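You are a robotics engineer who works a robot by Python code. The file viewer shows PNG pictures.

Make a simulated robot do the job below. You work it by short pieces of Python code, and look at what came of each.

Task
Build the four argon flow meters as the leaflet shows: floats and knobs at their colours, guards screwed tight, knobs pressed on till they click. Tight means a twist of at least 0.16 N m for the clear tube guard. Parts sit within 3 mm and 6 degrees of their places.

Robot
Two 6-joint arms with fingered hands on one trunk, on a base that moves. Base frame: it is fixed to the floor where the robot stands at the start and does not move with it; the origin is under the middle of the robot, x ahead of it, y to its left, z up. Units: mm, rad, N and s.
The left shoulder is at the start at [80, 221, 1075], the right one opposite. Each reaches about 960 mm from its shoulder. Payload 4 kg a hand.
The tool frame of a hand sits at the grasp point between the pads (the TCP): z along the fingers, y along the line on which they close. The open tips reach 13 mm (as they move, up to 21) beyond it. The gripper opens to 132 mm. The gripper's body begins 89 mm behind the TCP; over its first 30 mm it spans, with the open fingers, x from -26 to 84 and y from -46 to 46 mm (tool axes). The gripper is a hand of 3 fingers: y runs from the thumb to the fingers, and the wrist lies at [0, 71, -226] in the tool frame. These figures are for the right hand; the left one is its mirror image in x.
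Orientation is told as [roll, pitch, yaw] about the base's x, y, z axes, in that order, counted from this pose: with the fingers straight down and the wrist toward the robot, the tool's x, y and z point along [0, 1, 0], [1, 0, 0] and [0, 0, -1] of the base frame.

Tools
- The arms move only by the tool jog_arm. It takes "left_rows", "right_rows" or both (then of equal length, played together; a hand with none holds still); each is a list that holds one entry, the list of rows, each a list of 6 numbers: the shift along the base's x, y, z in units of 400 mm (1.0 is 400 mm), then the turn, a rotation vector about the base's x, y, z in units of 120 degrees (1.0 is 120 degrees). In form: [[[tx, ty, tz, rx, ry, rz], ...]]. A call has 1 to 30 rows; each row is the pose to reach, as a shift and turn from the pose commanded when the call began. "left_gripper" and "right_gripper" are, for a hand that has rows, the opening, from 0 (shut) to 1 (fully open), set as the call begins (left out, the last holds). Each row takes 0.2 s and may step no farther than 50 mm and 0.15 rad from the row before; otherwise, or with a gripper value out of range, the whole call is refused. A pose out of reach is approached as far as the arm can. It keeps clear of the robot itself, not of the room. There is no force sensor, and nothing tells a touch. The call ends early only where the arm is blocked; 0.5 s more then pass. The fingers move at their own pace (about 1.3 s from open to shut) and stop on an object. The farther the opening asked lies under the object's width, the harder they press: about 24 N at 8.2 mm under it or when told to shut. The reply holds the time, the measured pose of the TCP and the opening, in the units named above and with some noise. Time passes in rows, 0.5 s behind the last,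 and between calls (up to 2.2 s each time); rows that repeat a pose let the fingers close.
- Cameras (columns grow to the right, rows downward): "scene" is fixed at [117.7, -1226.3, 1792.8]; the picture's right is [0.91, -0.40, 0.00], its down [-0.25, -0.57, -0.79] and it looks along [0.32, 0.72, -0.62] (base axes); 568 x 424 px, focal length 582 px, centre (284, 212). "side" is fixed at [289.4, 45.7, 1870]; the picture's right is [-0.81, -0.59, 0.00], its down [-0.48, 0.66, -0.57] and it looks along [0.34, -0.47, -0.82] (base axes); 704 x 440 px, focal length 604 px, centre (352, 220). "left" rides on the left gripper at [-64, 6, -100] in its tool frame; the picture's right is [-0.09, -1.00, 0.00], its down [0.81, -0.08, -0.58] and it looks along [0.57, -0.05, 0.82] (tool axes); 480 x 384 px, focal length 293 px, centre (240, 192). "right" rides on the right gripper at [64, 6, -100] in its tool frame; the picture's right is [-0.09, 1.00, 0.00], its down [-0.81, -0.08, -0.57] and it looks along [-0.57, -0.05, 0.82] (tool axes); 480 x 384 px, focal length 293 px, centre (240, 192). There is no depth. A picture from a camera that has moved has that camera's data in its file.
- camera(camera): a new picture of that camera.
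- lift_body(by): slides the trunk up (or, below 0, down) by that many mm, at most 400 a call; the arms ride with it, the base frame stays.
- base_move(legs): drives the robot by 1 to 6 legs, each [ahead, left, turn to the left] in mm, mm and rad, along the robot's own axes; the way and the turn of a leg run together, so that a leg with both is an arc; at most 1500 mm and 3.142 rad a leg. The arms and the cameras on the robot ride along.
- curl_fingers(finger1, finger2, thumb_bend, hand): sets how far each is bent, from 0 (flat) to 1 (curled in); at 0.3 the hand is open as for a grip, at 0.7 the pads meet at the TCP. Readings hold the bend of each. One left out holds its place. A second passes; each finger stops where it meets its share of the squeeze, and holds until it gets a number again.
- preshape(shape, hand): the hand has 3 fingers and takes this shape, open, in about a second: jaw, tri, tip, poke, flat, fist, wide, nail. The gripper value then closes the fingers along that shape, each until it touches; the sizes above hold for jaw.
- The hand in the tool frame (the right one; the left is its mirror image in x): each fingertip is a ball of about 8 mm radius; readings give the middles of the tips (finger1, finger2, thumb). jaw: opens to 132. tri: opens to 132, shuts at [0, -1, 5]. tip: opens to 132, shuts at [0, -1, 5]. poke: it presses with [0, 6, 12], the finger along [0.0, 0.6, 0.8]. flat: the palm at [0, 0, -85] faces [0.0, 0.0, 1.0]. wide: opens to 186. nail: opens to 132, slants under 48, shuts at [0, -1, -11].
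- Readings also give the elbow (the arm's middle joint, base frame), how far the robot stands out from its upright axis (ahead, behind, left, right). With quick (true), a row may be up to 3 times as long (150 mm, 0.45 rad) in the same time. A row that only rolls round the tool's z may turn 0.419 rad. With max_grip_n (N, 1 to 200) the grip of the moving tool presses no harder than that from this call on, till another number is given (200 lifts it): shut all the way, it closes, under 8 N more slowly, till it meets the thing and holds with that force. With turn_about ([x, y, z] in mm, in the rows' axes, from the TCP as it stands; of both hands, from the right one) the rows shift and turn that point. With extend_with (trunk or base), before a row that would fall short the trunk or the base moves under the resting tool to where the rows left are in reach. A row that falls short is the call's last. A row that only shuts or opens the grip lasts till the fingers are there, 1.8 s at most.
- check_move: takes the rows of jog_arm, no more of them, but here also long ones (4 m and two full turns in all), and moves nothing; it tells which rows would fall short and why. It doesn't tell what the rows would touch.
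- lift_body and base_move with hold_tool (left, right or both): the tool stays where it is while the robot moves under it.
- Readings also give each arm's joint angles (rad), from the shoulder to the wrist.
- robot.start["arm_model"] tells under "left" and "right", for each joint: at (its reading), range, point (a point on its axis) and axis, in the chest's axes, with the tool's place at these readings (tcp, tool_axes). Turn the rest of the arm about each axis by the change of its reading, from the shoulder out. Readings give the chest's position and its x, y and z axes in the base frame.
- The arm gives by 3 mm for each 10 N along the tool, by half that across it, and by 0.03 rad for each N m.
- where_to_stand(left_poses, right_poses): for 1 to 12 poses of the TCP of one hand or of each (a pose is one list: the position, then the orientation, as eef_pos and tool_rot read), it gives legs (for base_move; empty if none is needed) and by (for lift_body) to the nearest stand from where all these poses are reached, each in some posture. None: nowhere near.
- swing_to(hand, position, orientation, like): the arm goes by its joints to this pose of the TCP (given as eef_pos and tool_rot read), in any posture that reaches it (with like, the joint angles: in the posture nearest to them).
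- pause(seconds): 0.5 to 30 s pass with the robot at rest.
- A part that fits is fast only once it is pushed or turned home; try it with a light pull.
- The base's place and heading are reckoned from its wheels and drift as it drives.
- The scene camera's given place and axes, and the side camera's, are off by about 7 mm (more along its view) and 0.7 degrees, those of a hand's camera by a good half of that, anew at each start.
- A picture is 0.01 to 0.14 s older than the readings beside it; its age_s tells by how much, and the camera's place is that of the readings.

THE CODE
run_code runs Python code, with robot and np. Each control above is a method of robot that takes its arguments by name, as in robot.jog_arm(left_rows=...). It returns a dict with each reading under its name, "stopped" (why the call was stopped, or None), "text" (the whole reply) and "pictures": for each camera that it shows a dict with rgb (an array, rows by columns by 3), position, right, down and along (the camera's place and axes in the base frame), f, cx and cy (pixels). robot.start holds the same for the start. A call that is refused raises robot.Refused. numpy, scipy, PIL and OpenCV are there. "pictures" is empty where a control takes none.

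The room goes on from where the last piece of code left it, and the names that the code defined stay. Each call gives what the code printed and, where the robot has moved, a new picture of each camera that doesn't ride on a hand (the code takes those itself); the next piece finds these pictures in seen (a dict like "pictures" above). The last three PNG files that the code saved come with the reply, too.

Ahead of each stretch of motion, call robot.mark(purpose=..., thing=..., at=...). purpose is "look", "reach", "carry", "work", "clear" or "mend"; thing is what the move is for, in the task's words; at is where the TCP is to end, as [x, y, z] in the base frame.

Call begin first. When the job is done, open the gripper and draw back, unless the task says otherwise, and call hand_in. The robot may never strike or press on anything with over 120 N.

Request:
begin()

```text
The code runs in /workdir/runs/start0.
time_s: 0.0
left_eef_pos: [727.5, 220.8, 544.1]
left_tool_rot: [0.0, -0.499, 0.001]
left_finger_gap: 131.9
left_shape: jaw
left_bend: [0.3, 0.3, 0.3]
left_fingertips: [[-11.8, 74.2, 5.1], [12.6, 74.3, 5.9], [0.7, -74.5, 4.5]]
left_joint angles: [0.0, 0.646, 0.0, 0.979, 0.0, -1.82, 0.0]
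left_elbow: [336.8, 218.7, 797.1]
right_eef_pos: [230.6, -250.4, 1195.4]
right_tool_rot: [0.001, 0.002, -0.001]
right_finger_gap: 132.1
right_shape: jaw
right_bend: [0.3, 0.3, 0.3]
right_fingertips: [[11.9, 73.7, 5.0], [-11.2, 73.7, 5.2], [0.8, -74.6, 4.0]]
right_joint angles: [0.136, 1.574, 0.0, 2.15, 0.091, 1.866, -0.079]
right_elbow: [450.7, -272.6, 1116.3]
trunk travel left (down, up): [-328.0, 512.0]
robot x, y, heading: [2.0, -0.4, 0.001]
stands out: [807.0, 290.0, 292.0, 329.0]
chest position: [3.0, 0.9, 1076.5]
chest axes: [[1.0, 0.0, -0.0033], [0.0, 1.0, 0.0002], [0.0033, -0.0002, 1.0]]
at 0 s; pictures: scene, side
```

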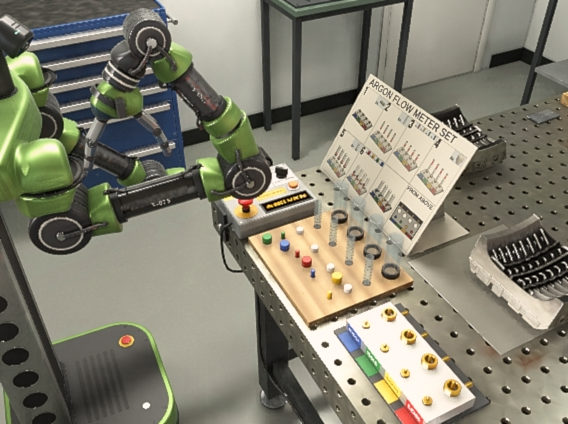

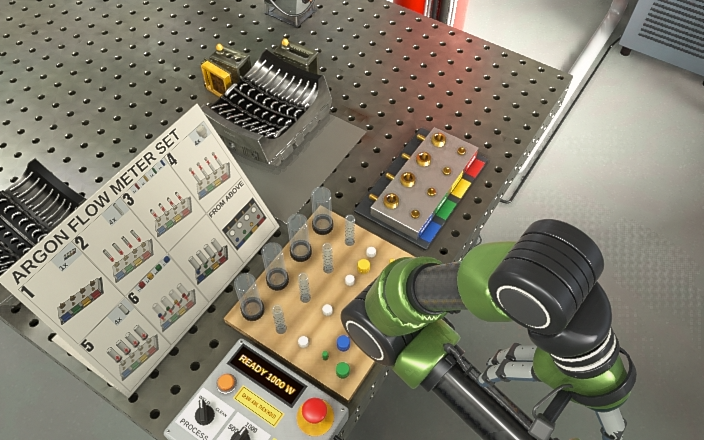

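```python
from PIL import Image
import cv2, json
print(robot.start.keys())
for k,v in robot.start.items():
    if k not in('pictures','text'): print(k,v)
P=robot.start['pictures']
for k,p in P.items():
    print(k,{a:b for a,b in p.items() if a!='rgb'})
def save(p,name,box=None,s=3):
    im=Image.fromarray(p['rgb'] if isinstance(p,dict) else p)
    if box: im=im.crop(box)
    im=im.resize((int(im.width*s),int(im.height*s)),Image.BICUBIC)
    im.save(name)
save(P['side'],'a.png',(0,90,300,410),4)
save(P['scene'],'b.png',(300,60,500,270),5)
save(P['side'],'c.png',(210,110,510,410),4)
```

```text
dict_keys(['stopped', 'text', 'time_s', 'left_eef_pos', 'left_tool_rot', 'left_finger_gap', 'left_shape', 'left_bend', 'left_fingertips', 'left_joint angles', 'left_elbow', 'right_eef_pos', 'right_tool_rot', 'right_finger_gap', 'right_shape', 'right_bend', 'right_fingertips', 'right_joint angles', 'right_elbow', 'trunk travel left (down, up)', 'robot x, y, heading', 'stands out', 'chest position', 'chest axes', 'pictures', 'arm_model'])
stopped None
time_s 0.0
left_eef_pos [727.5, 220.8, 544.1]
left_tool_rot [0.0, -0.499, 0.001]
left_finger_gap 131.9
left_shape jaw
left_bend [0.3, 0.3, 0.3]
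left_fingertips [[-11.8, 74.2, 5.1], [12.6, 74.3, 5.9], [0.7, -74.5, 4.5]]
left_joint angles [0.0, 0.646, 0.0, 0.979, 0.0, -1.82, 0.0]
left_elbow [336.8, 218.7, 797.1]
right_eef_pos [230.6, -250.4, 1195.4]
right_tool_rot [0.001, 0.002, -0.001]
right_finger_gap 132.1
right_shape jaw
right_bend [0.3, 0.3, 0.3]
right_fingertips [[11.9, 73.7, 5.0], [-11.2, 73.7, 5.2], [0.8, -74.6, 4.0]]
right_joint angles [0.136, 1.574, 0.0, 2.15, 0.091, 1.866, -0.079]
right_elbow [450.7, -272.6, 1116.3]
trunk travel left (down, up) [-328.0, 512.0]
robot x, y, heading [2.0, -0.4, 0.001]
stands out [807.0, 290.0, 292.0, 329.0]
chest position [3.0, 0.9, 1076.5]
chest axes [[1.0, 0.0, -0.0033], [0.0, 1.0, 0.0002], [0.0033, -0.0002, 1.0]]
arm_model {'left': {'at': [0.0, 0.64542, 0.0, 0.97878, 0.0, -1.8202, 0.00017], 'range': [[-1.8675, 1.8675], [-1.15192, 2.16421], [0.0, 0.0], [0.03491, 2.56563], [-2.86234, 2.86234], [-2.00713, 2.00713], [-3.00197, 3.00197]], 'point': [[76.1, 221.1, 104.0], [76.5, 221.0, 0.3], [144.4, 221.0, -89.3], [333.3, 221.0, -275.6], [444.7, 221.0, -307.2], [676.9, 221.0, -294.1], [663.5, 221.0, -362.8]], 'axis': [[-0.0033, 0.0002, 1.0], [0.0, -1.0, 0.0002], [0.0, 0.0, 0.0], [0.0, -1.0, 0.0002], [-0.9984, 0.0, -0.0566], [0.0, -1.0, 0.0002], [0.1915, 0.0002, 0.9815]], 'slides': [False, False, False, False, False, False, False], 'tcp': [724.2, 221.0, -525.7], 'tool_axes': [[-0.0002, 1.0, -0.0002], [0.875, 0.0002, 0.4842], [0.4842, -0.0001, -0.875]]}, 'right': {'at': [0.13631, 1.57481, 0.0, 2.14955, 0.09111, 1.86663, -0.07819], 'range': [[-1.8675, 1.8675], [-1.15192, 2.16421], [0.0, 0.0], [0.03491, 2.56563], [-2.86234, 2.86234], [-2.00713, 2.00713], [-3.00197, 3.00197]], 'point': [[76.1, -220.6, 104.0], [76.5, -220.6, 0.4], [187.9, -235.9, 1.2], [447.7, -271.6, 41.1], [419.1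, -267.7, 153.3], [291.6, -250.2, 347.0], [246.9, -250.2, 293.2]], 'axis': [[0.0033, -0.0002, -1.0], [-0.1359, -0.9907, -0.0002], [0.0, 0.0, 0.0], [-0.1359, -0.9907, -0.0002], [-0.5479, 0.075, 0.8332], [-0.0602, -0.9969, 0.0501], [-0.6384, -0.0001, -0.7697]], 'slides': [False, False, False, False, False, False, False], 'tcp': [222.2, -250.3, 121.0], 'tool_axes': [[0.0001, 1.0, -0.0002], [1.0, -0.0001, 0.0057], [0.0057, -0.0002, -1.0]]}}
scene {'position': array([  117.7, -1226.3,  1792.8]), 'right': array([ 0.9144, -0.4048,  0.    ]), 'down': array([-0.2505, -0.5659, -0.7855]), 'along': array([ 0.318 ,  0.7183, -0.6188]), 'f': 582.5, 'cx': 284.0, 'cy': 212.0, 'age_s': 0.119}
right {'position': array([ 236.3, -186.4, 1294.8]), 'right': array([ 0.9958, -0.0917, -0.0013]), 'down': array([-0.0743, -0.8149,  0.5749]), 'along': array([-0.0538, -0.5724, -0.8182]), 'f': 293.3, 'cx': 240.0, 'cy': 192.0, 'age_s': 0.022}
left {'position': array([685.9, 155.5, 634.4]), 'right': array([-0.8747, -0.0928, -0.4756]), 'down': array([-0.3416,  0.8142,  0.4694]), 'along': array([ 0.3436,  0.5731, -0.7439]), 'f': 293.3, 'cx': 240.0, 'cy': 192.0, 'age_s': 0.041}
side {'position': array([ 289.4,   45.7, 1870. ]), 'right': array([-0.8105, -0.5858,  0.    ]), 'down': array([-0.4797,  0.6637, -0.5739]), 'along': array([ 0.3362, -0.4651, -0.8189]), 'f': 604.4, 'cx': 352.0, 'cy': 220.0, 'age_s': 0.066}
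at 0 s; pictures: a.png, b.png, c.png
```

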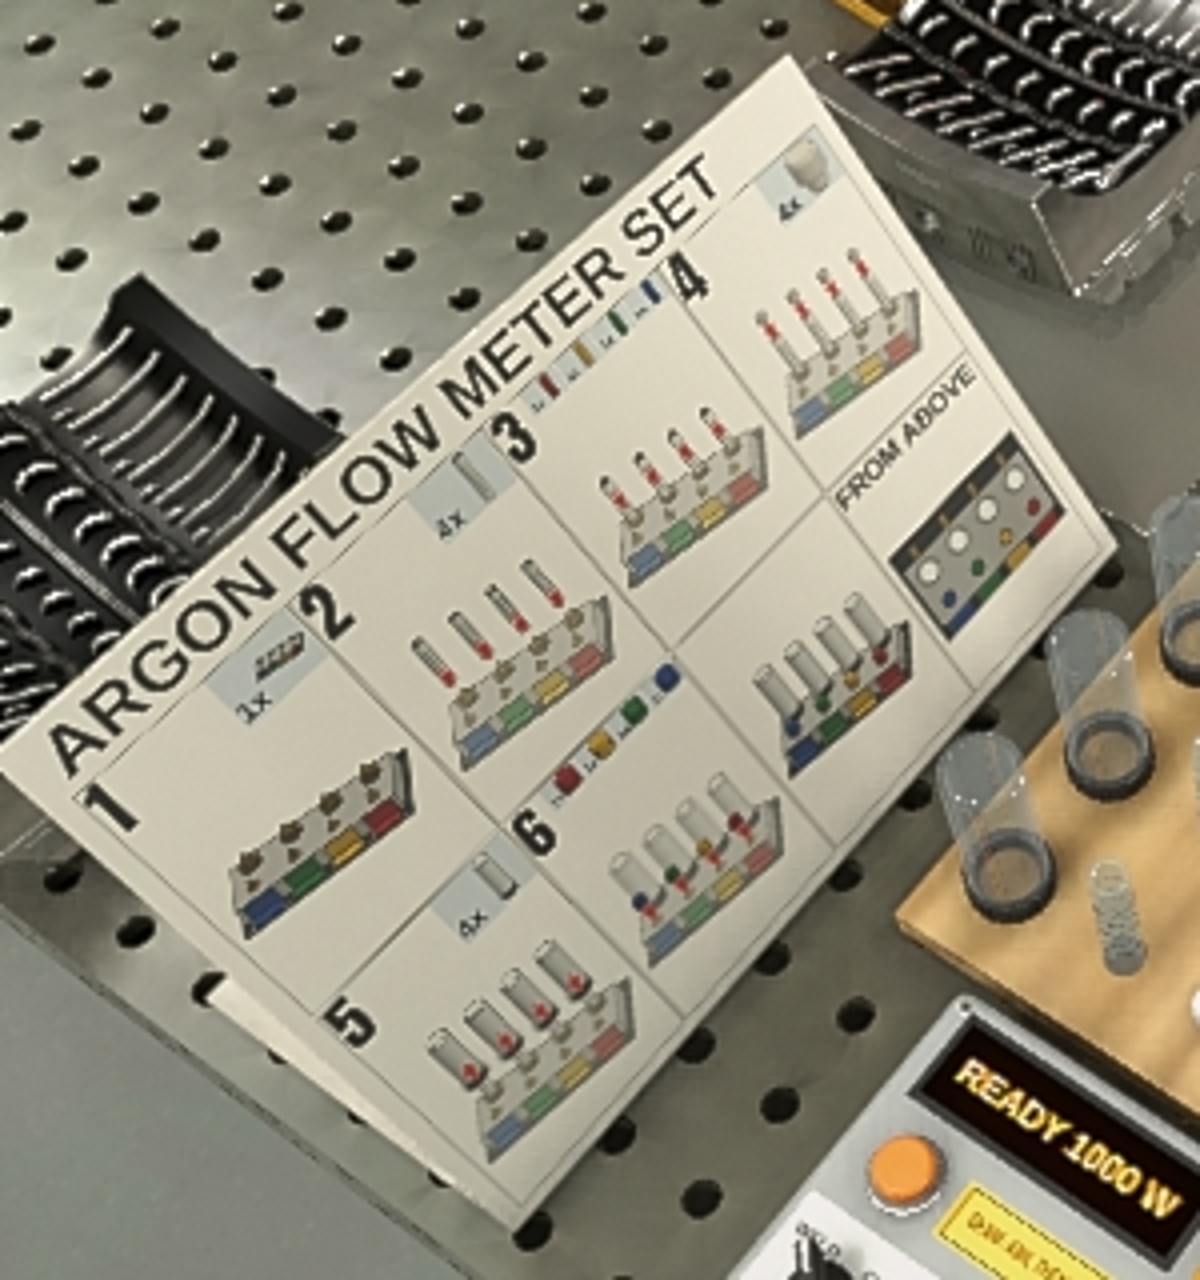

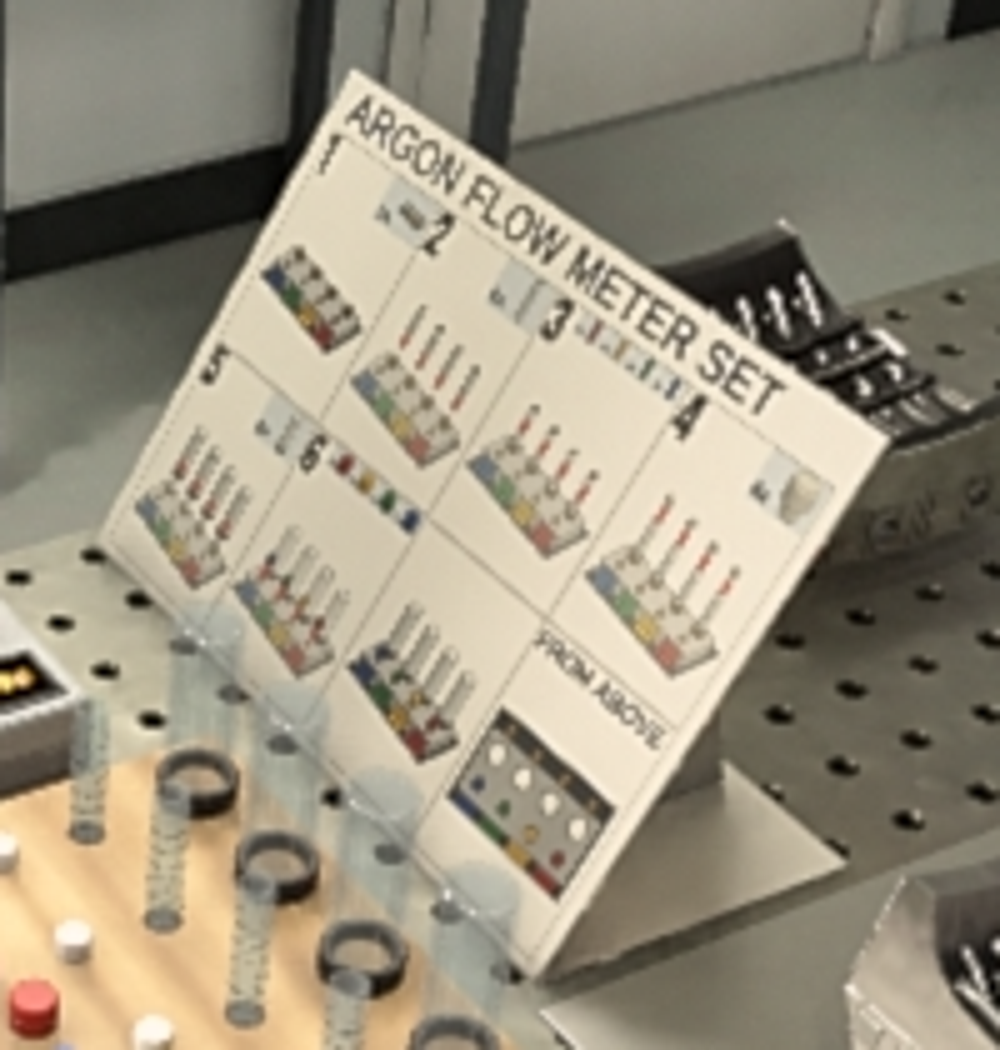

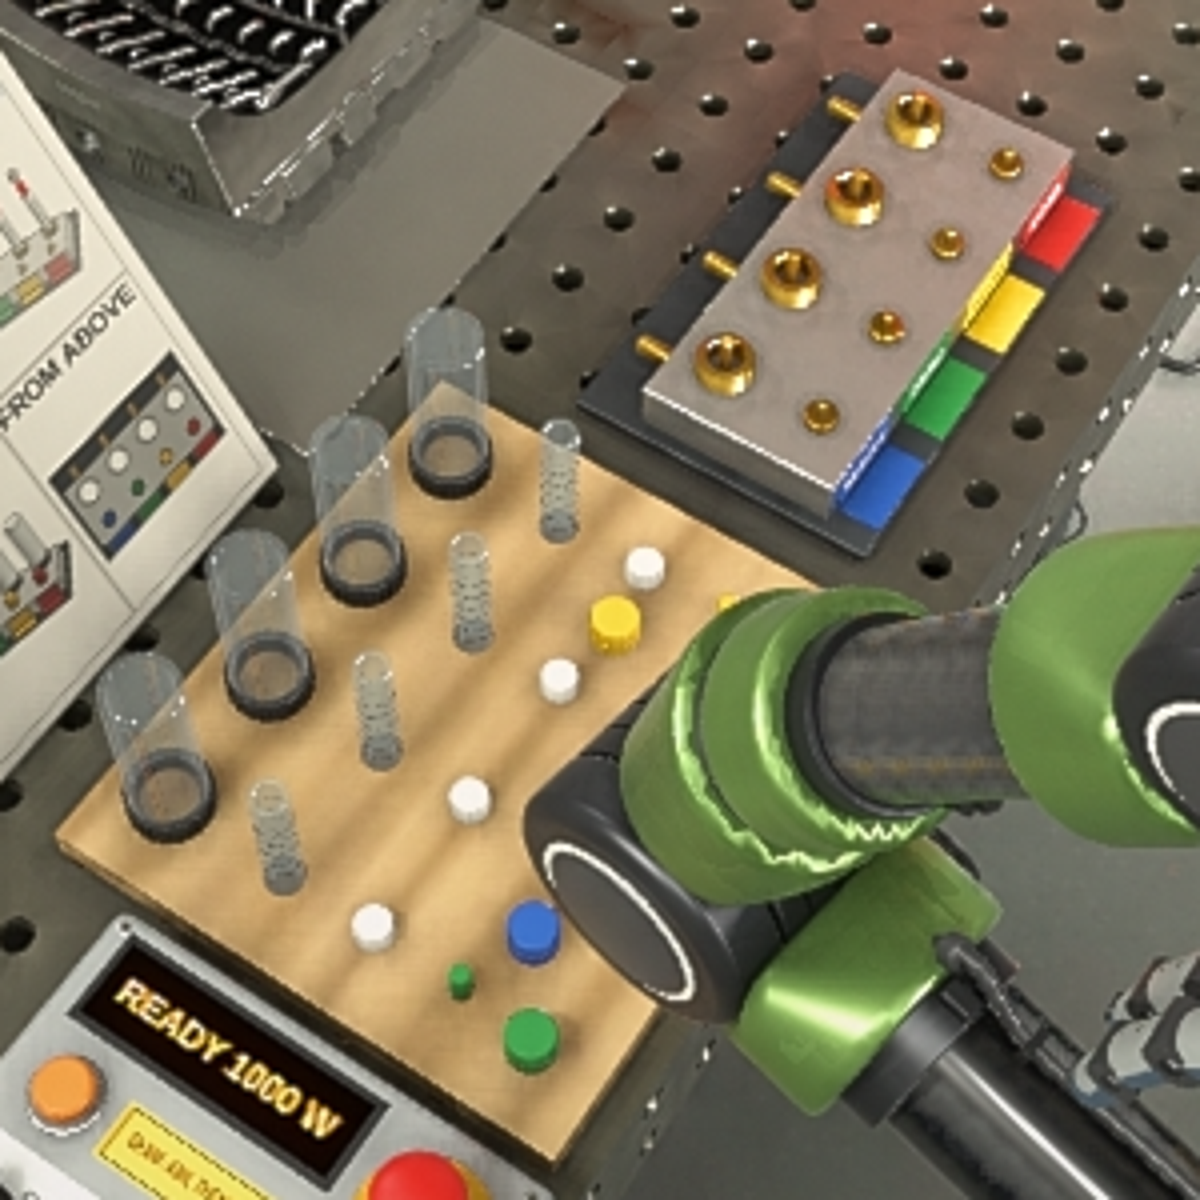

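```python
def avg(cam,n=6):
    ps=[robot.camera(camera=cam)['pictures'][cam] for _ in range(n)]
    p=dict(ps[-1]); p['rgb']=np.mean([q['rgb'].astype(float) for q in ps],0).round().astype(np.uint8)
    for k in('position','right','down','along'): p[k]=np.mean([q[k] for q in ps],0)
    return p
S0=avg('scene',8); D0=avg('side',8)
save(S0,'a.png',(230,170,500,424),5)
im=np.hstack([P['right']['rgb'],P['left']['rgb']]); save(im,'b.png',None,1.5)
# rectify the leaflet
src=np.float32([[-2,280],[197,104],[279.5,226.5],[130,397]])
H=cv2.getPerspectiveTransform(src,np.float32([[0,0],[1500,0],[1500,1000],[0,1000]]))
Image.fromarray(cv2.warpPerspective(D0['rgb'],H,(1500,1000),flags=cv2.INTER_LANCZOS4)).save('c.png')
print(robot.camera(camera='scene')['text'])
```

```text
taken
at 0 s; pictures: a.png, b.png, c.png
```

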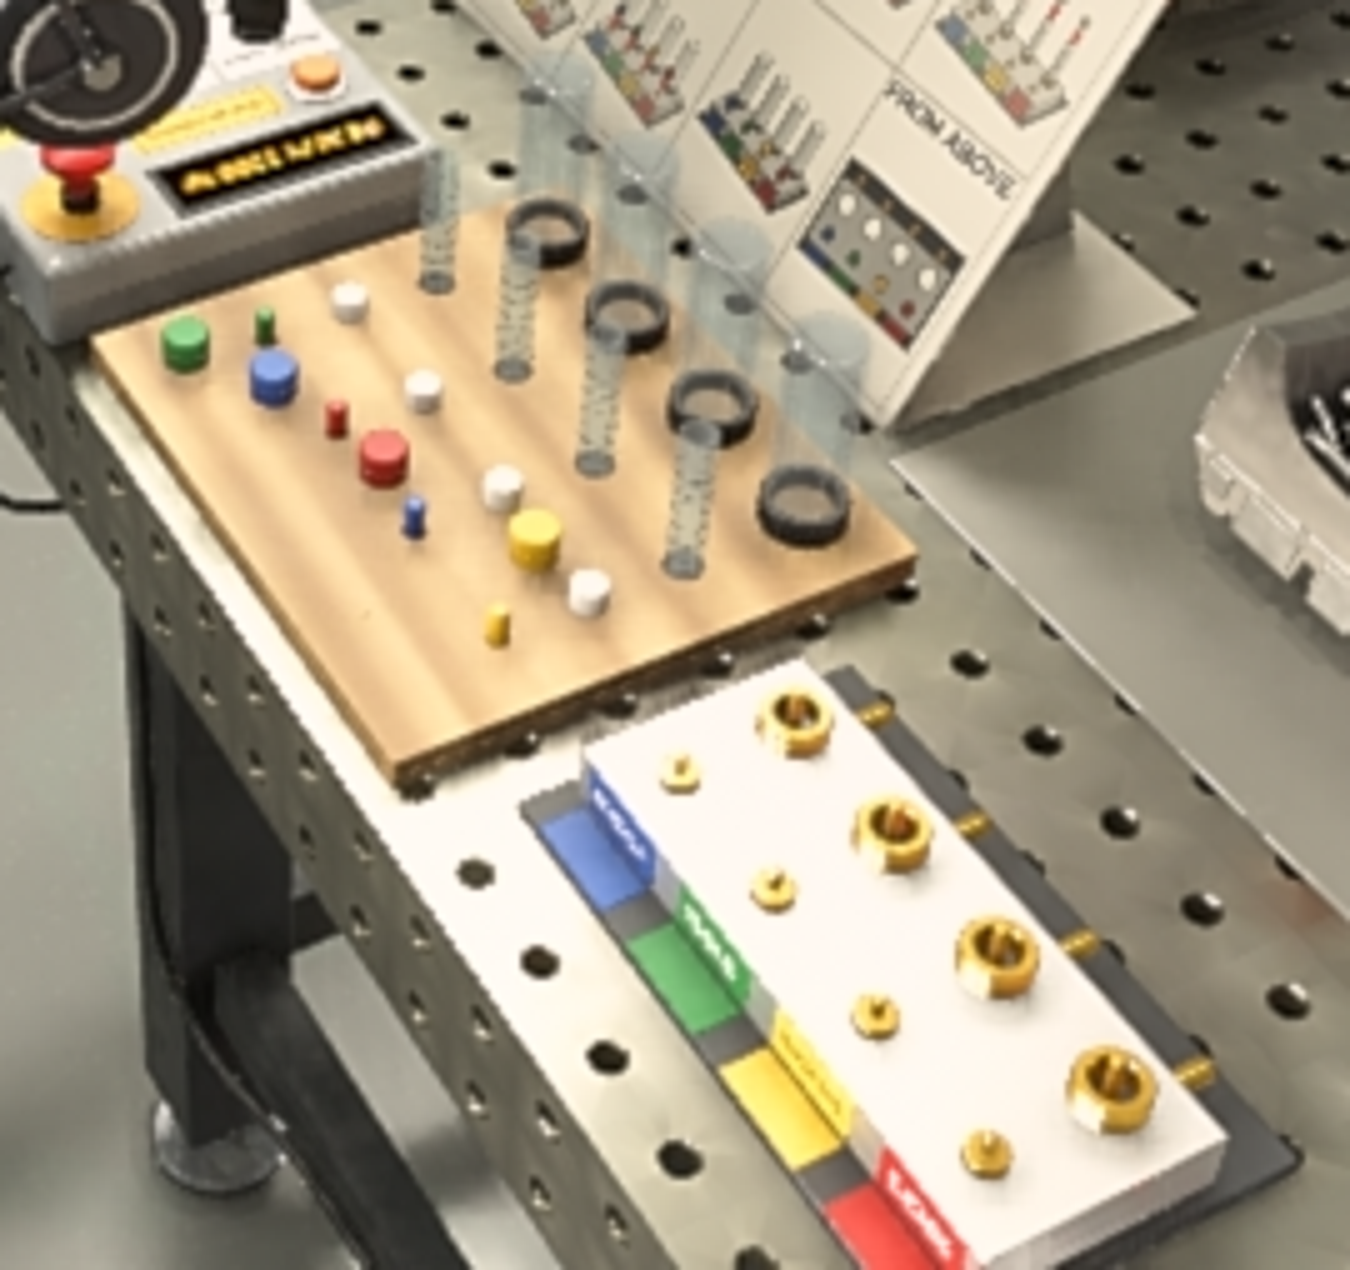

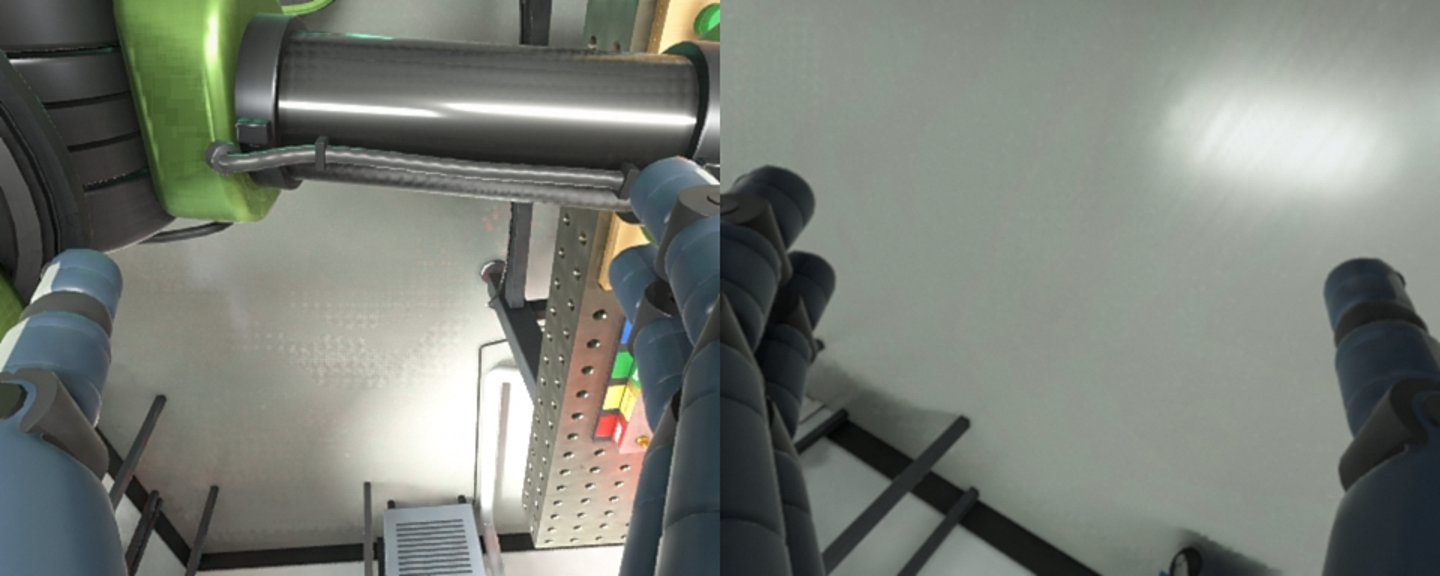

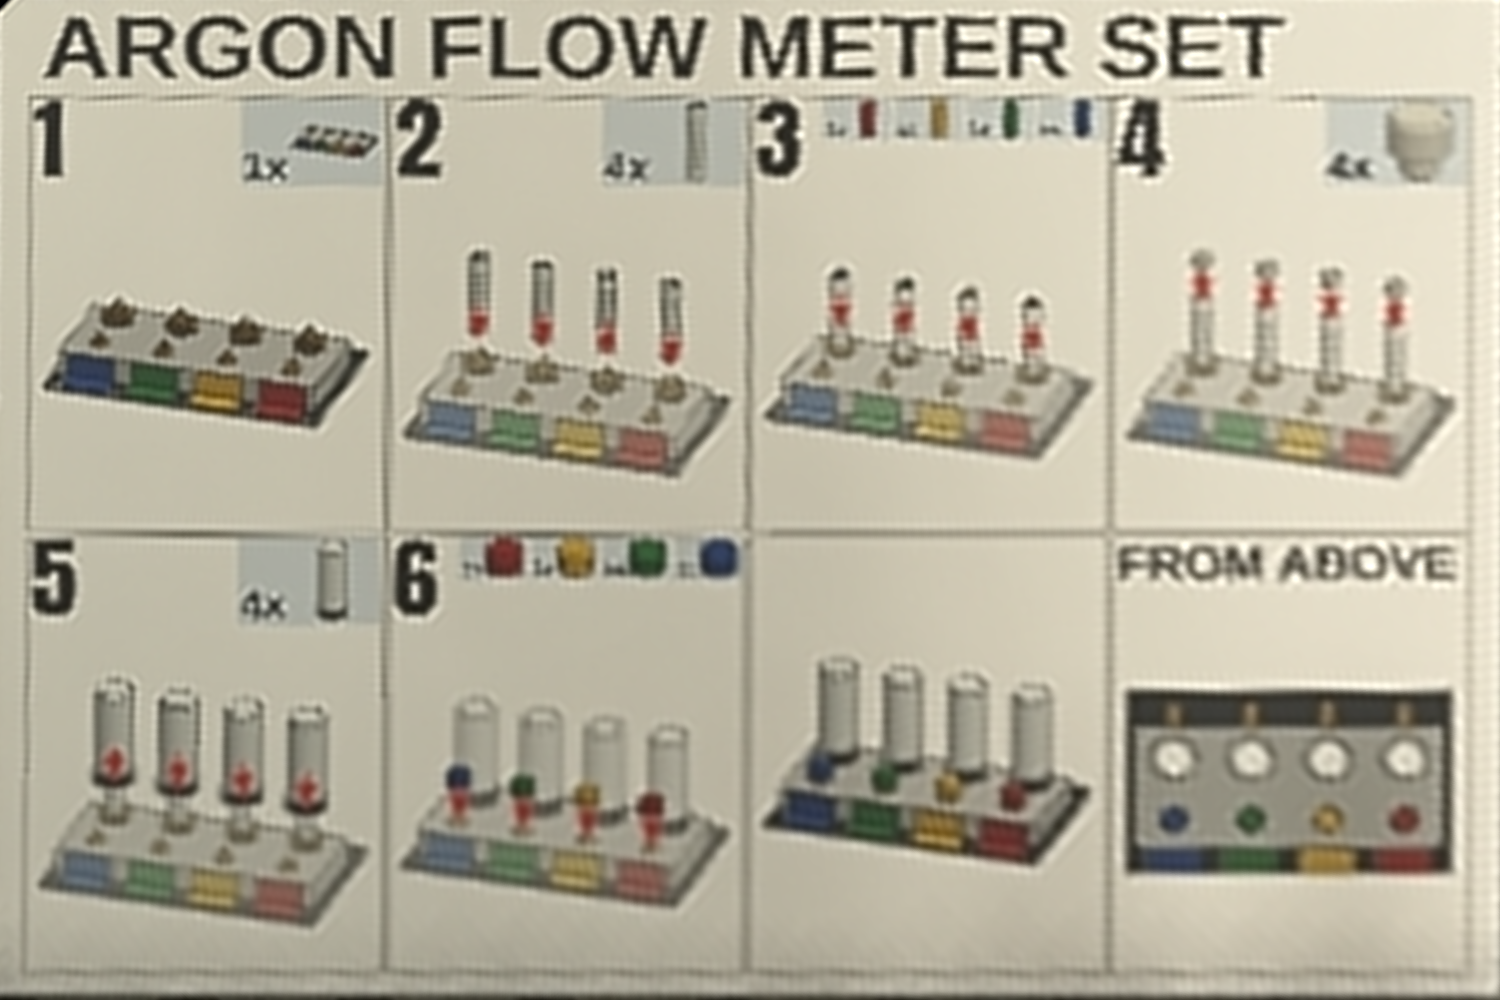

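```python
def ray(p,u,v):
    d=np.array(p['along'])+(u-p['cx'])/p['f']*np.array(p['right'])+(v-p['cy'])/p['f']*np.array(p['down'])
    return np.array(p['position'],float),d/np.linalg.norm(d)
def tri(rays):
    A=np.zeros((3,3));b=np.zeros(3)
    for o,d in rays:
        M=np.eye(3)-np.outer(d,d);A+=M;b+=M@o
    x=np.linalg.solve(A,b)
    return x,[float(np.linalg.norm(np.cross(x-o,d))) for o,d in rays]
def proj(p,X):
    d=np.array(X,float)-p['position']; z=d@p['along']
    return np.stack([p['cx']+p['f']*(d@p['right'])/z,p['cy']+p['f']*(d@p['down'])/z],-1)
def onz(p,u,v,z):
    o,d=ray(p,u,v); return o+d*(z-o[2])/d[2]
sc=lambda u,v:(230+u/5,170+v/5)
sd=lambda u,v:(210+u/4,110+v/4)
F={'sockB':((795,712),(725,357)),'sockG':((893,822),(791,272)),'sockY':((998,946),(855,190)),'sockR':((1113,1078),(915,114)),
'stemB':((681,762),(821,405)),'stemG':((774,877),(886,317)),'stemY':((876,1003),(948,234)),'stemR':((988,1139),(1007,154)),
'cap1':((350,294),(373,921)),'cap2':((423,382),(469,793)),'cap3':((503,479),(559,675)),'cap4':((589,583),(645,562)),
'knobG':((186,331),(531,1032)),'knobB':((274,365),(533,923)),'knobY':((535,526),(615,617)),'flG':((265,313),(460,972)),
'tb1':((437,283),(284,876)),'tb2':((513,371),(381,752)),'tb3':((595,464),(473,636)),'tb4':((682,565),(560,526)),
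'tt3':((607,340),(470,548)),'tt4':((700,433),(561,436)),
'g1':((547,226),(169,788)),'g2':((627,309),(269,668)),'g3':((712,398),(364,554)),'g4':((804,495),(451,449)),
'gt4':((832,338),(446,340)),'gt3':((732,243),(348,450)),
'bdFR':((915,552),(443,381)),'bdNL':((90,338),(553,1160)),
'blkFL':((802,657),(645,388)),'blkNL':((585,746),(834,487)),'blkFR':((1226,1135),(896,68))}
T={}
for k,(a,b) in F.items():
    x,e=tri([ray(S0,*sc(*a)),ray(D0,*sd(*b))]);T[k]=x;print(k,x.round(1),np.round(e,1))
```

```text
sockB [ 641.7 -583.2  909.3] [7.9 7.9]
sockG [ 645.1 -647.7  910. ] [7.2 7.2]
sockY [ 647.9 -713.3  910. ] [7.1 7.1]
sockR [ 651.1 -777.9  909.8] [6.5 6.5]
stemB [ 587.3 -587.   908.4] [8.3 8.3]
stemG [ 590.1 -651.6  909.3] [8.1 8.1]
stemY [ 593.  -716.4  909.5] [7.6 7.6]
stemR [ 596.1 -781.3  910.5] [7.1 7.1]
cap1 [ 600.8 -252.1  890.4] [9.6 9.6]
cap2 [ 604.1 -324.9  891.4] [9.4 9.4]
cap3 [ 607.8 -397.7  890.7] [8.8 8.8]
cap4 [ 610.9 -471.1  891.5] [8.4 8.4]
knobG [ 515.1 -250.8  894.7] [9.1 9.1]
knobB [ 543.2 -290.4  895.3] [9.1 9.1]
knobY [ 603.2 -435.4  896.7] [8.4 8.4]
flG [ 554.9 -254.2  895.3] [9.4 9.4]
tb1 [ 649.8 -249.1  879. ] [9.6 9.6]
tb2 [ 653.4 -322.5  879. ] [9.4 9.4]
tb3 [ 656.6 -395.7  879.9] [8.8 8.8]
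tb4 [ 659.4 -469.1  881.2] [8.7 8.7]
tt3 [ 656.1 -396.8  956.1] [8.9 8.9]
tt4 [ 659.3 -468.7  959. ] [7.5 7.5]
g1 [ 712.  -246.9  894.3] [10.5 10.5]
g2 [ 715.6 -319.9  895.1] [9.8 9.8]
g3 [ 718.6 -393.3  896.8] [9.5 9.5]
g4 [ 722.4 -465.6  896.8] [9.1 9.1]
gt4 [ 722.3 -465.3  987.3] [7. 7.]
gt3 [ 719.1 -391.2  986.5] [8.4 8.4]
bdFR [ 757.6 -504.   882.3] [9.2 9.2]
bdNL [ 479.  -217.3  876.3] [9.4 9.4]
blkFL [ 666.9 -550.7  898.9] [8.1 8.1]
blkNL [ 560.3 -556.8  898. ] [7.2 7.2]
blkFR [ 679.9 -808.6  900.3] [7.3 7.3]
at 0 s; pictures: none, as the robot has not moved
```

```python
from scipy.spatial.transform import Rotation as Rot
from scipy.optimize import least_squares
AM=robot.start['arm_model']
R0=np.array([[0,1,0],[1,0,0],[0,0,-1.]]).T
def Rof(rpy): return Rot.from_euler('xyz',rpy).as_matrix()@R0
def rpyof(R): return Rot.from_matrix(R@R0.T).as_euler('xyz')
def fk(h,q,pts=False):
    m=AM[h];R=np.eye(3);t=np.zeros(3);out=[]
    for i in range(7):
        a=np.array(m['axis'][i]);p=np.array(m['point'][i])
        out.append(R@p+t)
        if i==2: continue
        Ri=Rot.from_rotvec(a/np.linalg.norm(a)*(q[i]-m['at'][i])).as_matrix()
        t=R@(p-Ri@p)+t;R=R@Ri
    x=R@np.array(m['tcp'])+t;Rt=R@np.array(m['tool_axes']).T
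    return (x,Rt,out) if pts else (x,Rt)
idx=[0,1,3,4,5,6]
def ik(h,x,R,q0):
    rg=np.array(AM[h]['range'])[idx]
    def f(v):
        q=np.zeros(7);q[idx]=v;a,B=fk(h,q)
        return np.r_[a-x,200*Rot.from_matrix(B@R.T).as_rotvec()]
    s=least_squares(f,np.clip(np.array(q0)[idx],rg[:,0]+1e-3,rg[:,1]-1e-3),bounds=(rg[:,0],rg[:,1]),max_nfev=60)
    q=np.zeros(7);q[idx]=s.x
    return q,np.linalg.norm(s.fun)
for base in [(100,-330,1400),(130,-330,1450),(130,-300,1350)]:
  print(base)
  for X in [(650,-249,945),(722,-247,975),(722,-247,1040),(515,-250,890),(651,-778,960),(651,-778,1090),(596,-781,915),(642,-583,990)]:
    s=''
    for yaw in (90,):
        q,e=ik('right',np.array(X)-np.array(base),Rof([0,0,np.radians(yaw)]),[0,0.8,0,1,0.5,-1.4,1.5])
        s+=f' yaw{yaw} e={e:.1f} q={q.round(2)} elbow={(fk("right",q,True)[2][3]+base).round()}'
    print(X,s)
print(robot.where_to_stand(right_poses=[[650,-249,945,0,0,1.57],[722,-247,1040,0,0,1.57],[515,-250,890,0,0,1.57],[651,-778,1090,0,0,1.57],[596,-781,915,0,0,1.57]])['text'])
save(S0,'a.png',(0,0,330,424),3)
```

```text
(100, -330, 1400)
(650, -249, 945)  yaw90 e=40.7 q=[-0.66  0.64  0.    1.12  2.49  2.01  1.93] elbow=[ 379. -395. 1123.]
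(722, -247, 975)  yaw90 e=7.1 q=[-0.6   0.93  0.    0.71  2.51  2.01  1.99] elbow=[ 444. -368. 1208.]
(722, -247, 1040)  yaw90 e=29.2 q=[-0.6   1.21  0.    0.33  2.52  2.01  2.03] elbow=[ 477. -345. 1304.]
(515, -250, 890)  yaw90 e=63.7 q=[-0.81  0.2   0.    1.62  2.57  2.01  2.08] elbow=[ 256. -469. 1041.]
(651, -778, 960)  yaw90 e=231.5 q=[ 0.77 -0.03  0.    1.89  0.48 -0.82  3.  ] elbow=[ 196. -569. 1024.]
(651, -778, 1090)  yaw90 e=202.8 q=[ 0.29  0.6   0.    1.91 -0.79 -2.01  3.  ] elbow=[ 410. -621. 1113.]
(596, -781, 915)  yaw90 e=209.1 q=[ 0.87 -0.19  0.    1.93  0.54 -0.72  3.  ] elbow=[ 155. -524. 1025.]
(642, -583, 990)  yaw90 e=279.8 q=[ 0.48 -0.46  0.    2.04  0.94 -0.23  3.  ] elbow=[  59. -489. 1048.]
(130, -330, 1450)
(650, -249, 945)  yaw90 e=28.7 q=[-0.69  0.55  0.    1.14  2.53  2.01  2.03] elbow=[ 384. -405. 1152.]
(722, -247, 975)  yaw90 e=2.7 q=[-0.63  0.79  0.    0.84  2.53  2.01  2.04] elbow=[ 445. -378. 1216.]
(722, -247, 1040)  yaw90 e=35.3 q=[-0.62  1.05  0.    0.48  2.53  2.01  2.03] elbow=[ 486. -349. 1298.]
(515, -250, 890)  yaw90 e=47.4 q=[-0.86  0.17  0.    1.53  2.63  2.01  2.2 ] elbow=[ 275. -473. 1088.]
(651, -778, 960)  yaw90 e=215.1 q=[ 0.82 -0.14  0.    1.84  0.57 -0.66  3.  ] elbow=[ 197. -539. 1074.]
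(651, -778, 1090)  yaw90 e=211.1 q=[ 0.35  0.48  0.    1.95 -0.68 -1.96  3.  ] elbow=[ 403. -622. 1137.]
(596, -781, 915)  yaw90 e=191.4 q=[ 0.91 -0.26  0.    1.86  0.57 -0.62  3.  ] elbow=[ 172. -505. 1078.]
(642, -583, 990)  yaw90 e=261.2 q=[ 0.52 -0.52  0.    2.    0.95 -0.23  3.  ] elbow=[  74. -474. 1106.]
(130, -300, 1350)
(650, -249, 945)  yaw90 e=75.9 q=[-0.66  0.42  0.    1.59  2.39  2.01  1.74] elbow=[ 357. -406. 1025.]
(722, -247, 975)  yaw90 e=58.4 q=[-0.59  0.72  0.    1.2   2.4   2.01  1.72] elbow=[ 436. -368. 1093.]
(722, -247, 1040)  yaw90 e=83.2 q=[-0.61  0.71  0.    1.37  2.29  2.01  1.57] elbow=[ 433. -365. 1093.]
(515, -250, 890)  yaw90 e=90.0 q=[-0.8   0.03  0.    1.95  2.53  2.01  1.99] elbow=[ 242. -485.  977.]
(651, -778, 960)  yaw90 e=214.3 q=[ 0.47  0.41  0.    1.9  -0.43 -1.76  3.  ] elbow=[ 372. -605. 1023.]
(651, -778, 1090)  yaw90 e=171.4 q=[ 0.34  0.63  0.    1.98 -0.86 -2.01  3.  ] elbow=[ 445. -604. 1071.]
(596, -781, 915)  yaw90 e=202.8 q=[ 0.92 -0.13  0.    2.1   0.37 -1.01  3.  ] elbow=[ 201. -513.  974.]
(642, -583, 990)  yaw90 e=275.6 q=[ 0.7  -0.55  0.    2.33  0.77 -0.54  3.  ] elbow=[  81. -415. 1011.]
legs: [[150.0, -150.0, 0.0], [0.0, 0.0, 0.262]]
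by: 500.0
at 0 s; pictures: scene, side, a.png
```

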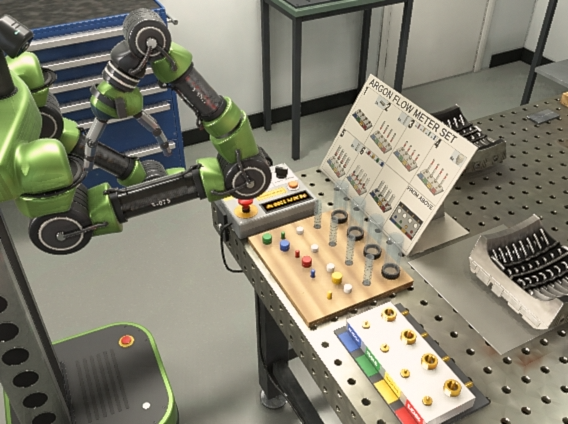

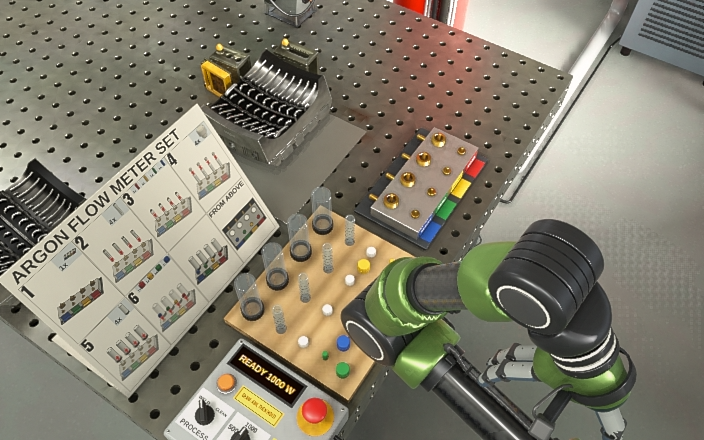

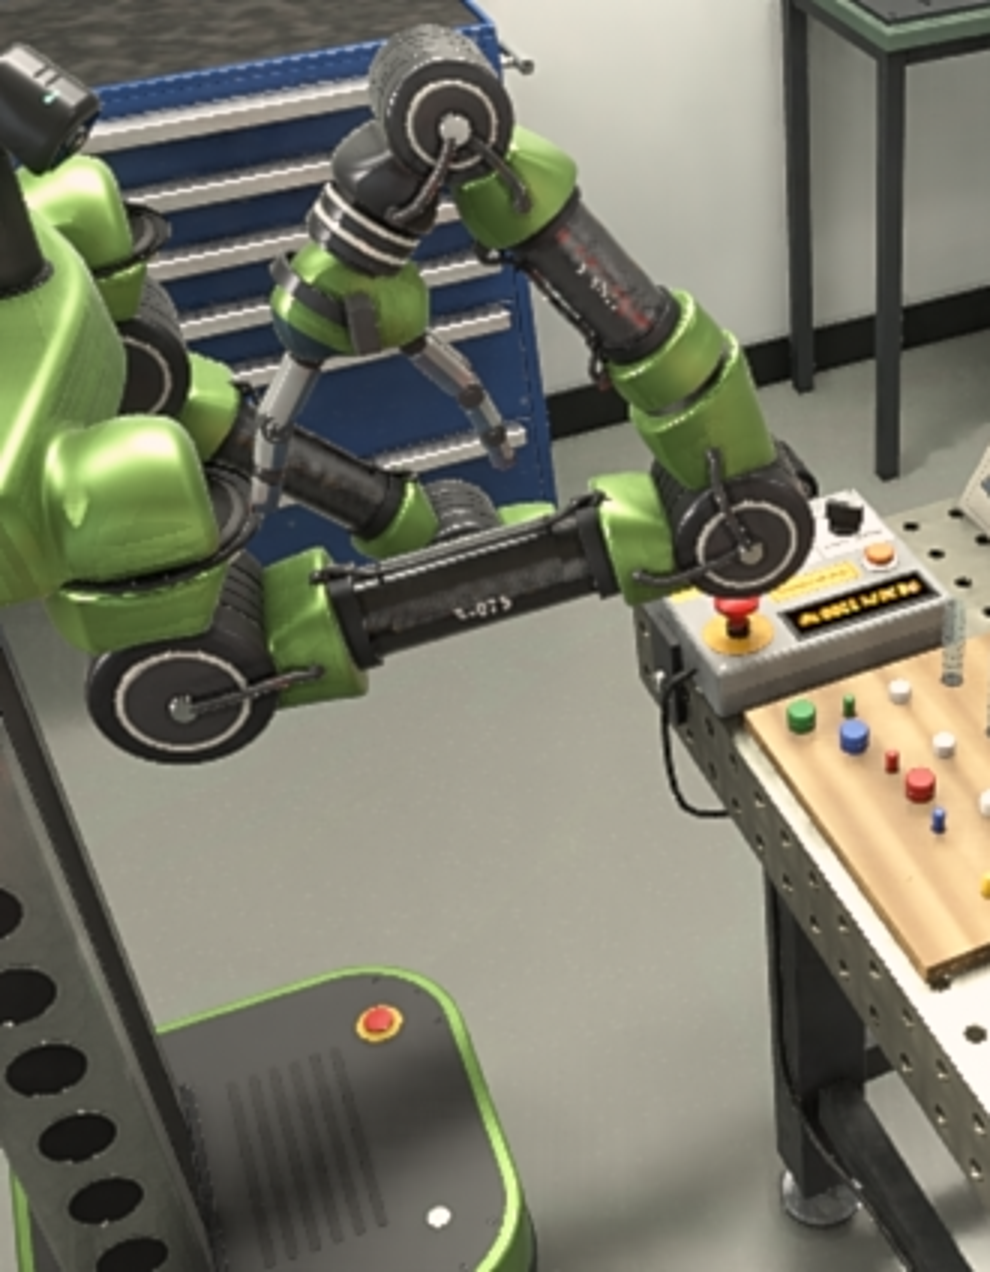

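```python
h='right'
qz=np.zeros(7); qz[1]=np.pi/2; 
x0,Rt0,pts0=fk(h,qz,True)
print(np.round(pts0,1),x0.round(1),Rt0.round(3))
m=AM[h]
W0=np.array(m['point'][5]); Rm=np.array(m['tool_axes']).T
WT=Rm.T@(W0-np.array(m['tcp'])); print('wrist in tool',WT)
FT=Rm.T@np.array(m['axis'][6]); print('flange axis in tool',FT)
SH=np.array(m['point'][1])
el=np.array(m['point'][3]); L1=np.linalg.norm(el-SH); L2=np.linalg.norm(W0-el)
def elev(v,az): return np.arctan2(v[2],v[0]*np.cos(az)+v[1]*np.sin(az))
az0=-m['at'][0]
e1=elev(el-SH,az0); e2=elev(W0-el,az0); ef=elev(np.array(m['axis'][4]),az0)
print(L1,L2,e1,e2,ef)
RG=np.array(m['range'])
Ry=lambda a:Rot.from_rotvec([0,a,0]).as_matrix(); Rz=lambda a:Rot.from_rotvec([0,0,a]).as_matrix(); Rx=lambda a:Rot.from_rotvec([a,0,0]).as_matrix()
Rf0=Rz(az0)@Ry(-ef)
Roff=(Rf0@Rx(m['at'][4])@Ry(-m['at'][5])@Rx(m['at'][6])).T@Rm
def ika(x,R):
    "chest frame; returns list of (q,margin)"
    W=x+R@WT-SH; az=np.arctan2(W[1],W[0]); d=np.linalg.norm(W)
    if d>L1+L2-1: return []
    b=np.arccos((d*d-L1*L1-L2*L2)/(2*L1*L2)); a1=elev(W,az)-np.arctan2(L2*np.sin(b),L1+L2*np.cos(b))
    q=np.zeros(7);q[0]=-az;q[1]=m['at'][1]+a1-e1;q[3]=m['at'][3]+b-(e2-e1)
    M=(Rz(az)@Ry(-(a1+b+ef-e2))).T@R@Roff.T
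    a,bb,c=Rot.from_matrix(M).as_euler('XYX');out=[]
    wr=lambda t:(t+np.pi)%(2*np.pi)-np.pi
    for s in ((a,-bb,c),(wr(a+np.pi),bb,wr(c+np.pi))):
        qq=q.copy();qq[4:]=s
        out.append((qq,min(np.minimum(qq-RG[:,0],RG[:,1]-qq)[idx])))
    return out
for q,mg in ika(np.array([500,-300,-500.]),Rof([0,0,-1])):
    a,B=fk('right',q);print(q.round(2),mg,a.round(1),rpyof(B).round(3))
def yawranges(X,base,hd=0,mg0=0.06):
    res=[]
    for br in (0,1):
        ok=[]
        for yaw in range(-180,180,5):
            s=ika(Rz(-hd)@(np.array(X,float)-base),Rz(-hd)@Rof([0,0,np.radians(yaw)]))
            ok.append(bool(s) and s[br][1]>mg0)
        res.append(''.join('#' if o else '.' for o in ok))
    return res
PTS=[(650,-249,945),(722,-247,975),(722,-247,1040),(515,-250,890),(651,-778,960),(651,-778,1090),(596,-781,915),(642,-583,990)]
for base in [(130,-330,1450),(150,-330,1570)]:
    print(base,'\n',' '*22+'-180              -90               0                 90')
    for X in PTS:
        r=yawranges(X,np.array(base)); print(f'{str(X):22s}',r[0]); print(' '*22,r[1])
```

```text
[[ 7.610e+01 -2.206e+02  1.040e+02]
 [ 7.650e+01 -2.206e+02  4.000e-01]
 [ 1.889e+02 -2.206e+02  7.000e-01]
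 [ 4.513e+02 -2.207e+02  3.960e+01]
 [ 5.609e+02 -2.207e+02  2.000e+00]
 [ 7.935e+02 -2.206e+02  2.800e+00]
 [ 8.634e+02 -2.206e+02  3.000e+00]] [1011.4 -220.7   94.4] [[ 0.    -0.645  0.764]
 [ 1.     0.     0.   ]
 [-0.     0.764  0.645]]
wrist in tool [ 6.1740000e-02  7.0688190e+01 -2.2560444e+02]
flange axis in tool [-9.9000000e-06 -6.4278728e-01  7.6606114e-01]
376.89113812877054 344.0929816197941 0.10819974058143896 2.0464274823668616 2.1567543955104433
[ 0.29  0.29  0.    1.6   0.63 -2.36  1.06] -0.3482637232459407 [ 500.  -299.8 -500. ] [ 0.     0.001 -1.   ]
[ 0.29  0.29  0.    1.6  -2.51  2.36 -2.08] -0.3482637232459407 [ 500.2 -299.8 -500.3] [ 0.     0.001 -1.   ]
(130, -330, 1450) 
                       -180              -90               0                 90
(650, -249, 945)       #####....###################...............................#############
                       ##...........###############...............................#############
(722, -247, 975)       #####....####################............................###############
                       #...........#################............................###############
(722, -247, 1040)      ####.....################...................................############
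                       #...........#############...................................############
(515, -250, 890)       ########...###################...............................###########
                       #####.........################...............................###########
(651, -778, 960)       ##############..................................#################....###
                       ##############..................................##############..........
(651, -778, 1090)      #########.............................................##########......##
                       #########.............................................########..........
(596, -781, 915)       ##############.................................##################...####
                       ##############.................................##############..........#
(642, -583, 990)       ..##############.......................................##############...
                       .....###########.......................................###########......
(150, -330, 1570) 
                       -180              -90               0                 90
(650, -249, 945)       ######...###############################################################
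                       ###.........#########################.............######################
(722, -247, 975)       #####...######################.........................#################
                       ##.........###################.........................#################
(722, -247, 1040)      #####....#######################......................##################
                       ##..........####################......................##################
(515, -250, 890)       ########...###########################...............###################
                       ######.......#########################...............###################
(651, -778, 960)       ###################.......................#######################...####
                       ###################.......................####################.........#
(651, -778, 1090)      #############....................................################....###
                       #############....................................#############..........
(596, -781, 915)       ####################....................#########################...####
                       ####################....................######################........##
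(642, -583, 990)       .####################..............................###################..
                       ....#################..............................################.....
at 0 s; pictures: none, as the robot has not moved
```

```python
for k,(a,b) in {'lfTL':((370.5,74),(-2,280)),'lfBL':((321,168),(130,397)),'lfTR':((478,147.5),(197,104)),'lfBR':((407.5,256),(279.5,226.5)),'estop':((245.5,201),(314,410))}.items():
    x,e=tri([ray(S0,*a),ray(D0,*b)]);print(k,x.round(),np.round(e,1))
print('leg foot',onz(S0,272,398,0).round())
for z in (250,300,350): print('base front',onz(S0,152,335,z).round(),onz(S0,173,395,z).round(),onz(S0,120,322,z).round())
print('table edge',onz(S0,255,275,865).round(),onz(S0,366,421,865).round(), onz(D0,50,345,865).round(),onz(D0,165,430,865).round())
for base,hd in [((100,-240,1580),0.2),((110,-200,1580),0.2),((100,-300,1580),0.25)]:
    print(base,'\n',' '*22+'-180              -90               0                 90')
    for X in PTS+[(651,-778,995),(642,-583,1100),(722,-247,1100),(722,-465,1100),(560,-470,890)]:
        r=yawranges(X,np.array(base),hd,0.04); print(f'{str(X):22s}',r[0])
```

```text
lfTL [ 921.    0. 1129.] [10.7 10.7]
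lfBL [780.  -9. 870.] [8.7 8.7]
lfTR [ 944. -412. 1128.] [8.6 8.6]
lfBR [ 799. -421.  870.] [8.5 8.5]
estop [ 499. -157.  940.] [10.2 10.2]
leg foot [ 570. -101.    0.]
base front [232. 131. 250.] [ 234. -125.  250.] [144. 233. 250.]
base front [228.  87. 300.] [ 230. -161.  300.] [143. 185. 300.]
base front [224.  43. 350.] [ 226. -197.  350.] [143. 138. 350.]
table edge [ 441. -333.  865.] [ 485. -754.  865.] [978.   8. 865.] [704.  -7. 865.]
(100, -240, 1580) 
                       -180              -90               0                 90
(650, -249, 945)       ####...#########################..................######################
(722, -247, 975)       ###...##################################################################
(722, -247, 1040)      ###...######################..........................##################
(515, -250, 890)       ######..###########################................#####################
(651, -778, 960)       ####################.................###########################..######
(651, -778, 1090)      ##############..............................###################....#####
(596, -781, 915)       ######################............#############################..#######
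(642, -583, 990)       ###################...........................#####################...##
(651, -778, 995)       #######################............############################...######
(642, -583, 1100)      ###############....................................################....#
(722, -247, 1100)      ###....##################................................###############
(722, -465, 1100)      ..#################..................................#################..
(560, -470, 890)       .##########################.................##########################..
(110, -200, 1580) 
                       -180              -90               0                 90
(650, -249, 945)       ###...########################.....................#####################
(722, -247, 975)       ###..##########################..................#######################
(722, -247, 1040)      ##....####################............................##################
(515, -250, 890)       #####..##########################..................#####################
(651, -778, 960)       ################.........................######################..#######
(651, -778, 1090)      ##############.............................###################....######
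(596, -781, 915)       ################.......................#######################...#######
(642, -583, 990)       ###################..........................#####################...###
(651, -778, 995)       #####################...............###########################...######
(642, -583, 1100)      ##############....................................################....##
(722, -247, 1100)      ##....#################..................................###############
(722, -465, 1100)      .#################..................................#################...
(560, -470, 890)       #########################..................##########################..#
(100, -300, 1580) 
                       -180              -90               0                 90
(650, -249, 945)       #####...###########################...............######################
(722, -247, 975)       ####...############################..............#######################
(722, -247, 1040)      ####...#######################........................##################
(515, -250, 890)       #######...###########################...............####################
(651, -778, 960)       ######################...............###########################...#####
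(651, -778, 1090)      #############.................................##################....####
(596, -781, 915)       #########################.......################################..######
(642, -583, 990)       ####################............................#####################...
(651, -778, 995)       ##################.......................#######################...#####
(642, -583, 1100)      ###############......................................###############....
(722, -247, 1100)      ####....##################...............................###############
(722, -465, 1100)      ...#################..................................#################.
(560, -470, 890)       ..###########################.................##########################
at 0 s; pictures: none, as the robot has not moved
```

```python
robot.mark(purpose='reach',thing='flow tube',at=[659,-469,945])
r=robot.lift_body(by=400); print(r['stopped'])
r=robot.lift_body(by=105); print(r['stopped'])
r=robot.base_move(legs=[[76,-249,0.2]]); print(r['text'])
```

```text
None
None
time_s: 10.4
left_eef_pos: [768.4, 129.2, 1051.1]
left_tool_rot: [-0.001, -0.497, 0.206]
left_finger_gap: 131.9
left_shape: jaw
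left_bend: [0.3, 0.3, 0.3]
left_fingertips: [[-11.8, 74.2, 5.1], [12.6, 74.3, 5.9], [0.7, -74.5, 4.5]]
left_joint angles: [0.0, 0.641, 0.0, 0.984, 0.0, -1.824, 0.0]
left_elbow: [387.1, 49.6, 1302.7]
right_eef_pos: [376.6, -433.7, 1700.4]
right_tool_rot: [0.001, 0.002, 0.206]
right_finger_gap: 132.1
right_shape: jaw
right_bend: [0.3, 0.3, 0.3]
right_fingertips: [[11.9, 73.7, 5.0], [-11.2, 73.7, 5.2], [0.8, -74.6, 4.0]]
right_joint angles: [0.138, 1.576, 0.0, 2.152, 0.093, 1.862, -0.08]
right_elbow: [599.8, -409.9, 1619.6]
trunk travel left (down, up): [-833.0, 7.0]
robot x, y, heading: [98.9, -235.7, 0.209]
stands out: [806.0, 290.0, 294.0, 328.0]
chest position: [105.5, -234.7, 1581.7]
chest axes: [[0.9789, 0.2042, -0.0029], [-0.2042, 0.9789, -0.0006], [0.0027, 0.0012, 1.0]]
at 10 s; pictures: scene, side
```

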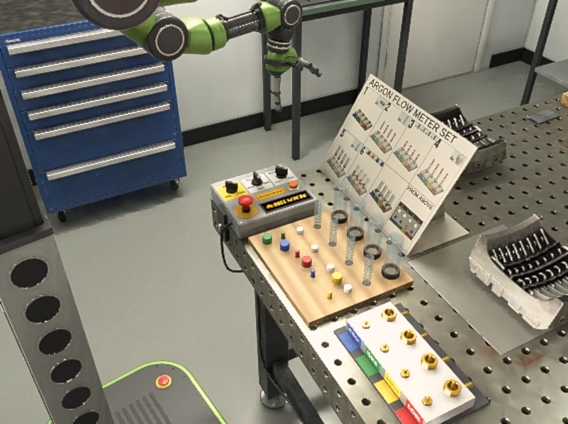

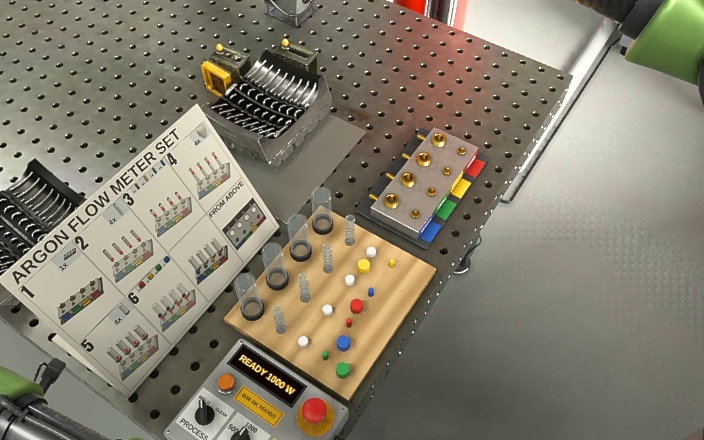

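```python
S1=avg('scene',8); D1=avg('side',8)
LAST=r
def chest(r=None):
    r=r or LAST
    return np.array(r['chest position']),np.array(r['chest axes']).T
def ikw(X,R):
    c,A=chest(); s=ika(A.T@(np.array(X,float)-c),A.T@R)
    return s[0] if s else (None,-9)
X1=[590,-560,1100]; 
q,mg=ikw(X1,Rof([0,0,np.pi/2])); print(q.round(2),mg)
qs=np.array(LAST['right_joint angles']); c,A=chest()
for t in np.linspace(0,1,11):
    x,R=fk('right',qs+(q-qs)*t); print((c+A@x).round())
```

```text
[ 0.35  0.02  0.    2.01 -0.72 -1.83 -1.98] 0.17760405168942817
[ 373. -435. 1702.]
[ 320. -409. 1736.]
[ 319. -376. 1811.]
[ 390. -350. 1887.]
[ 522. -343. 1923.]
[ 682. -363. 1884.]
[ 819. -410. 1763.]
[ 888. -471. 1581.]
[ 864. -527. 1380.]
[ 754. -561. 1207.]
[ 590. -559. 1100.]
at 10 s; pictures: none, as the robot has not moved
```

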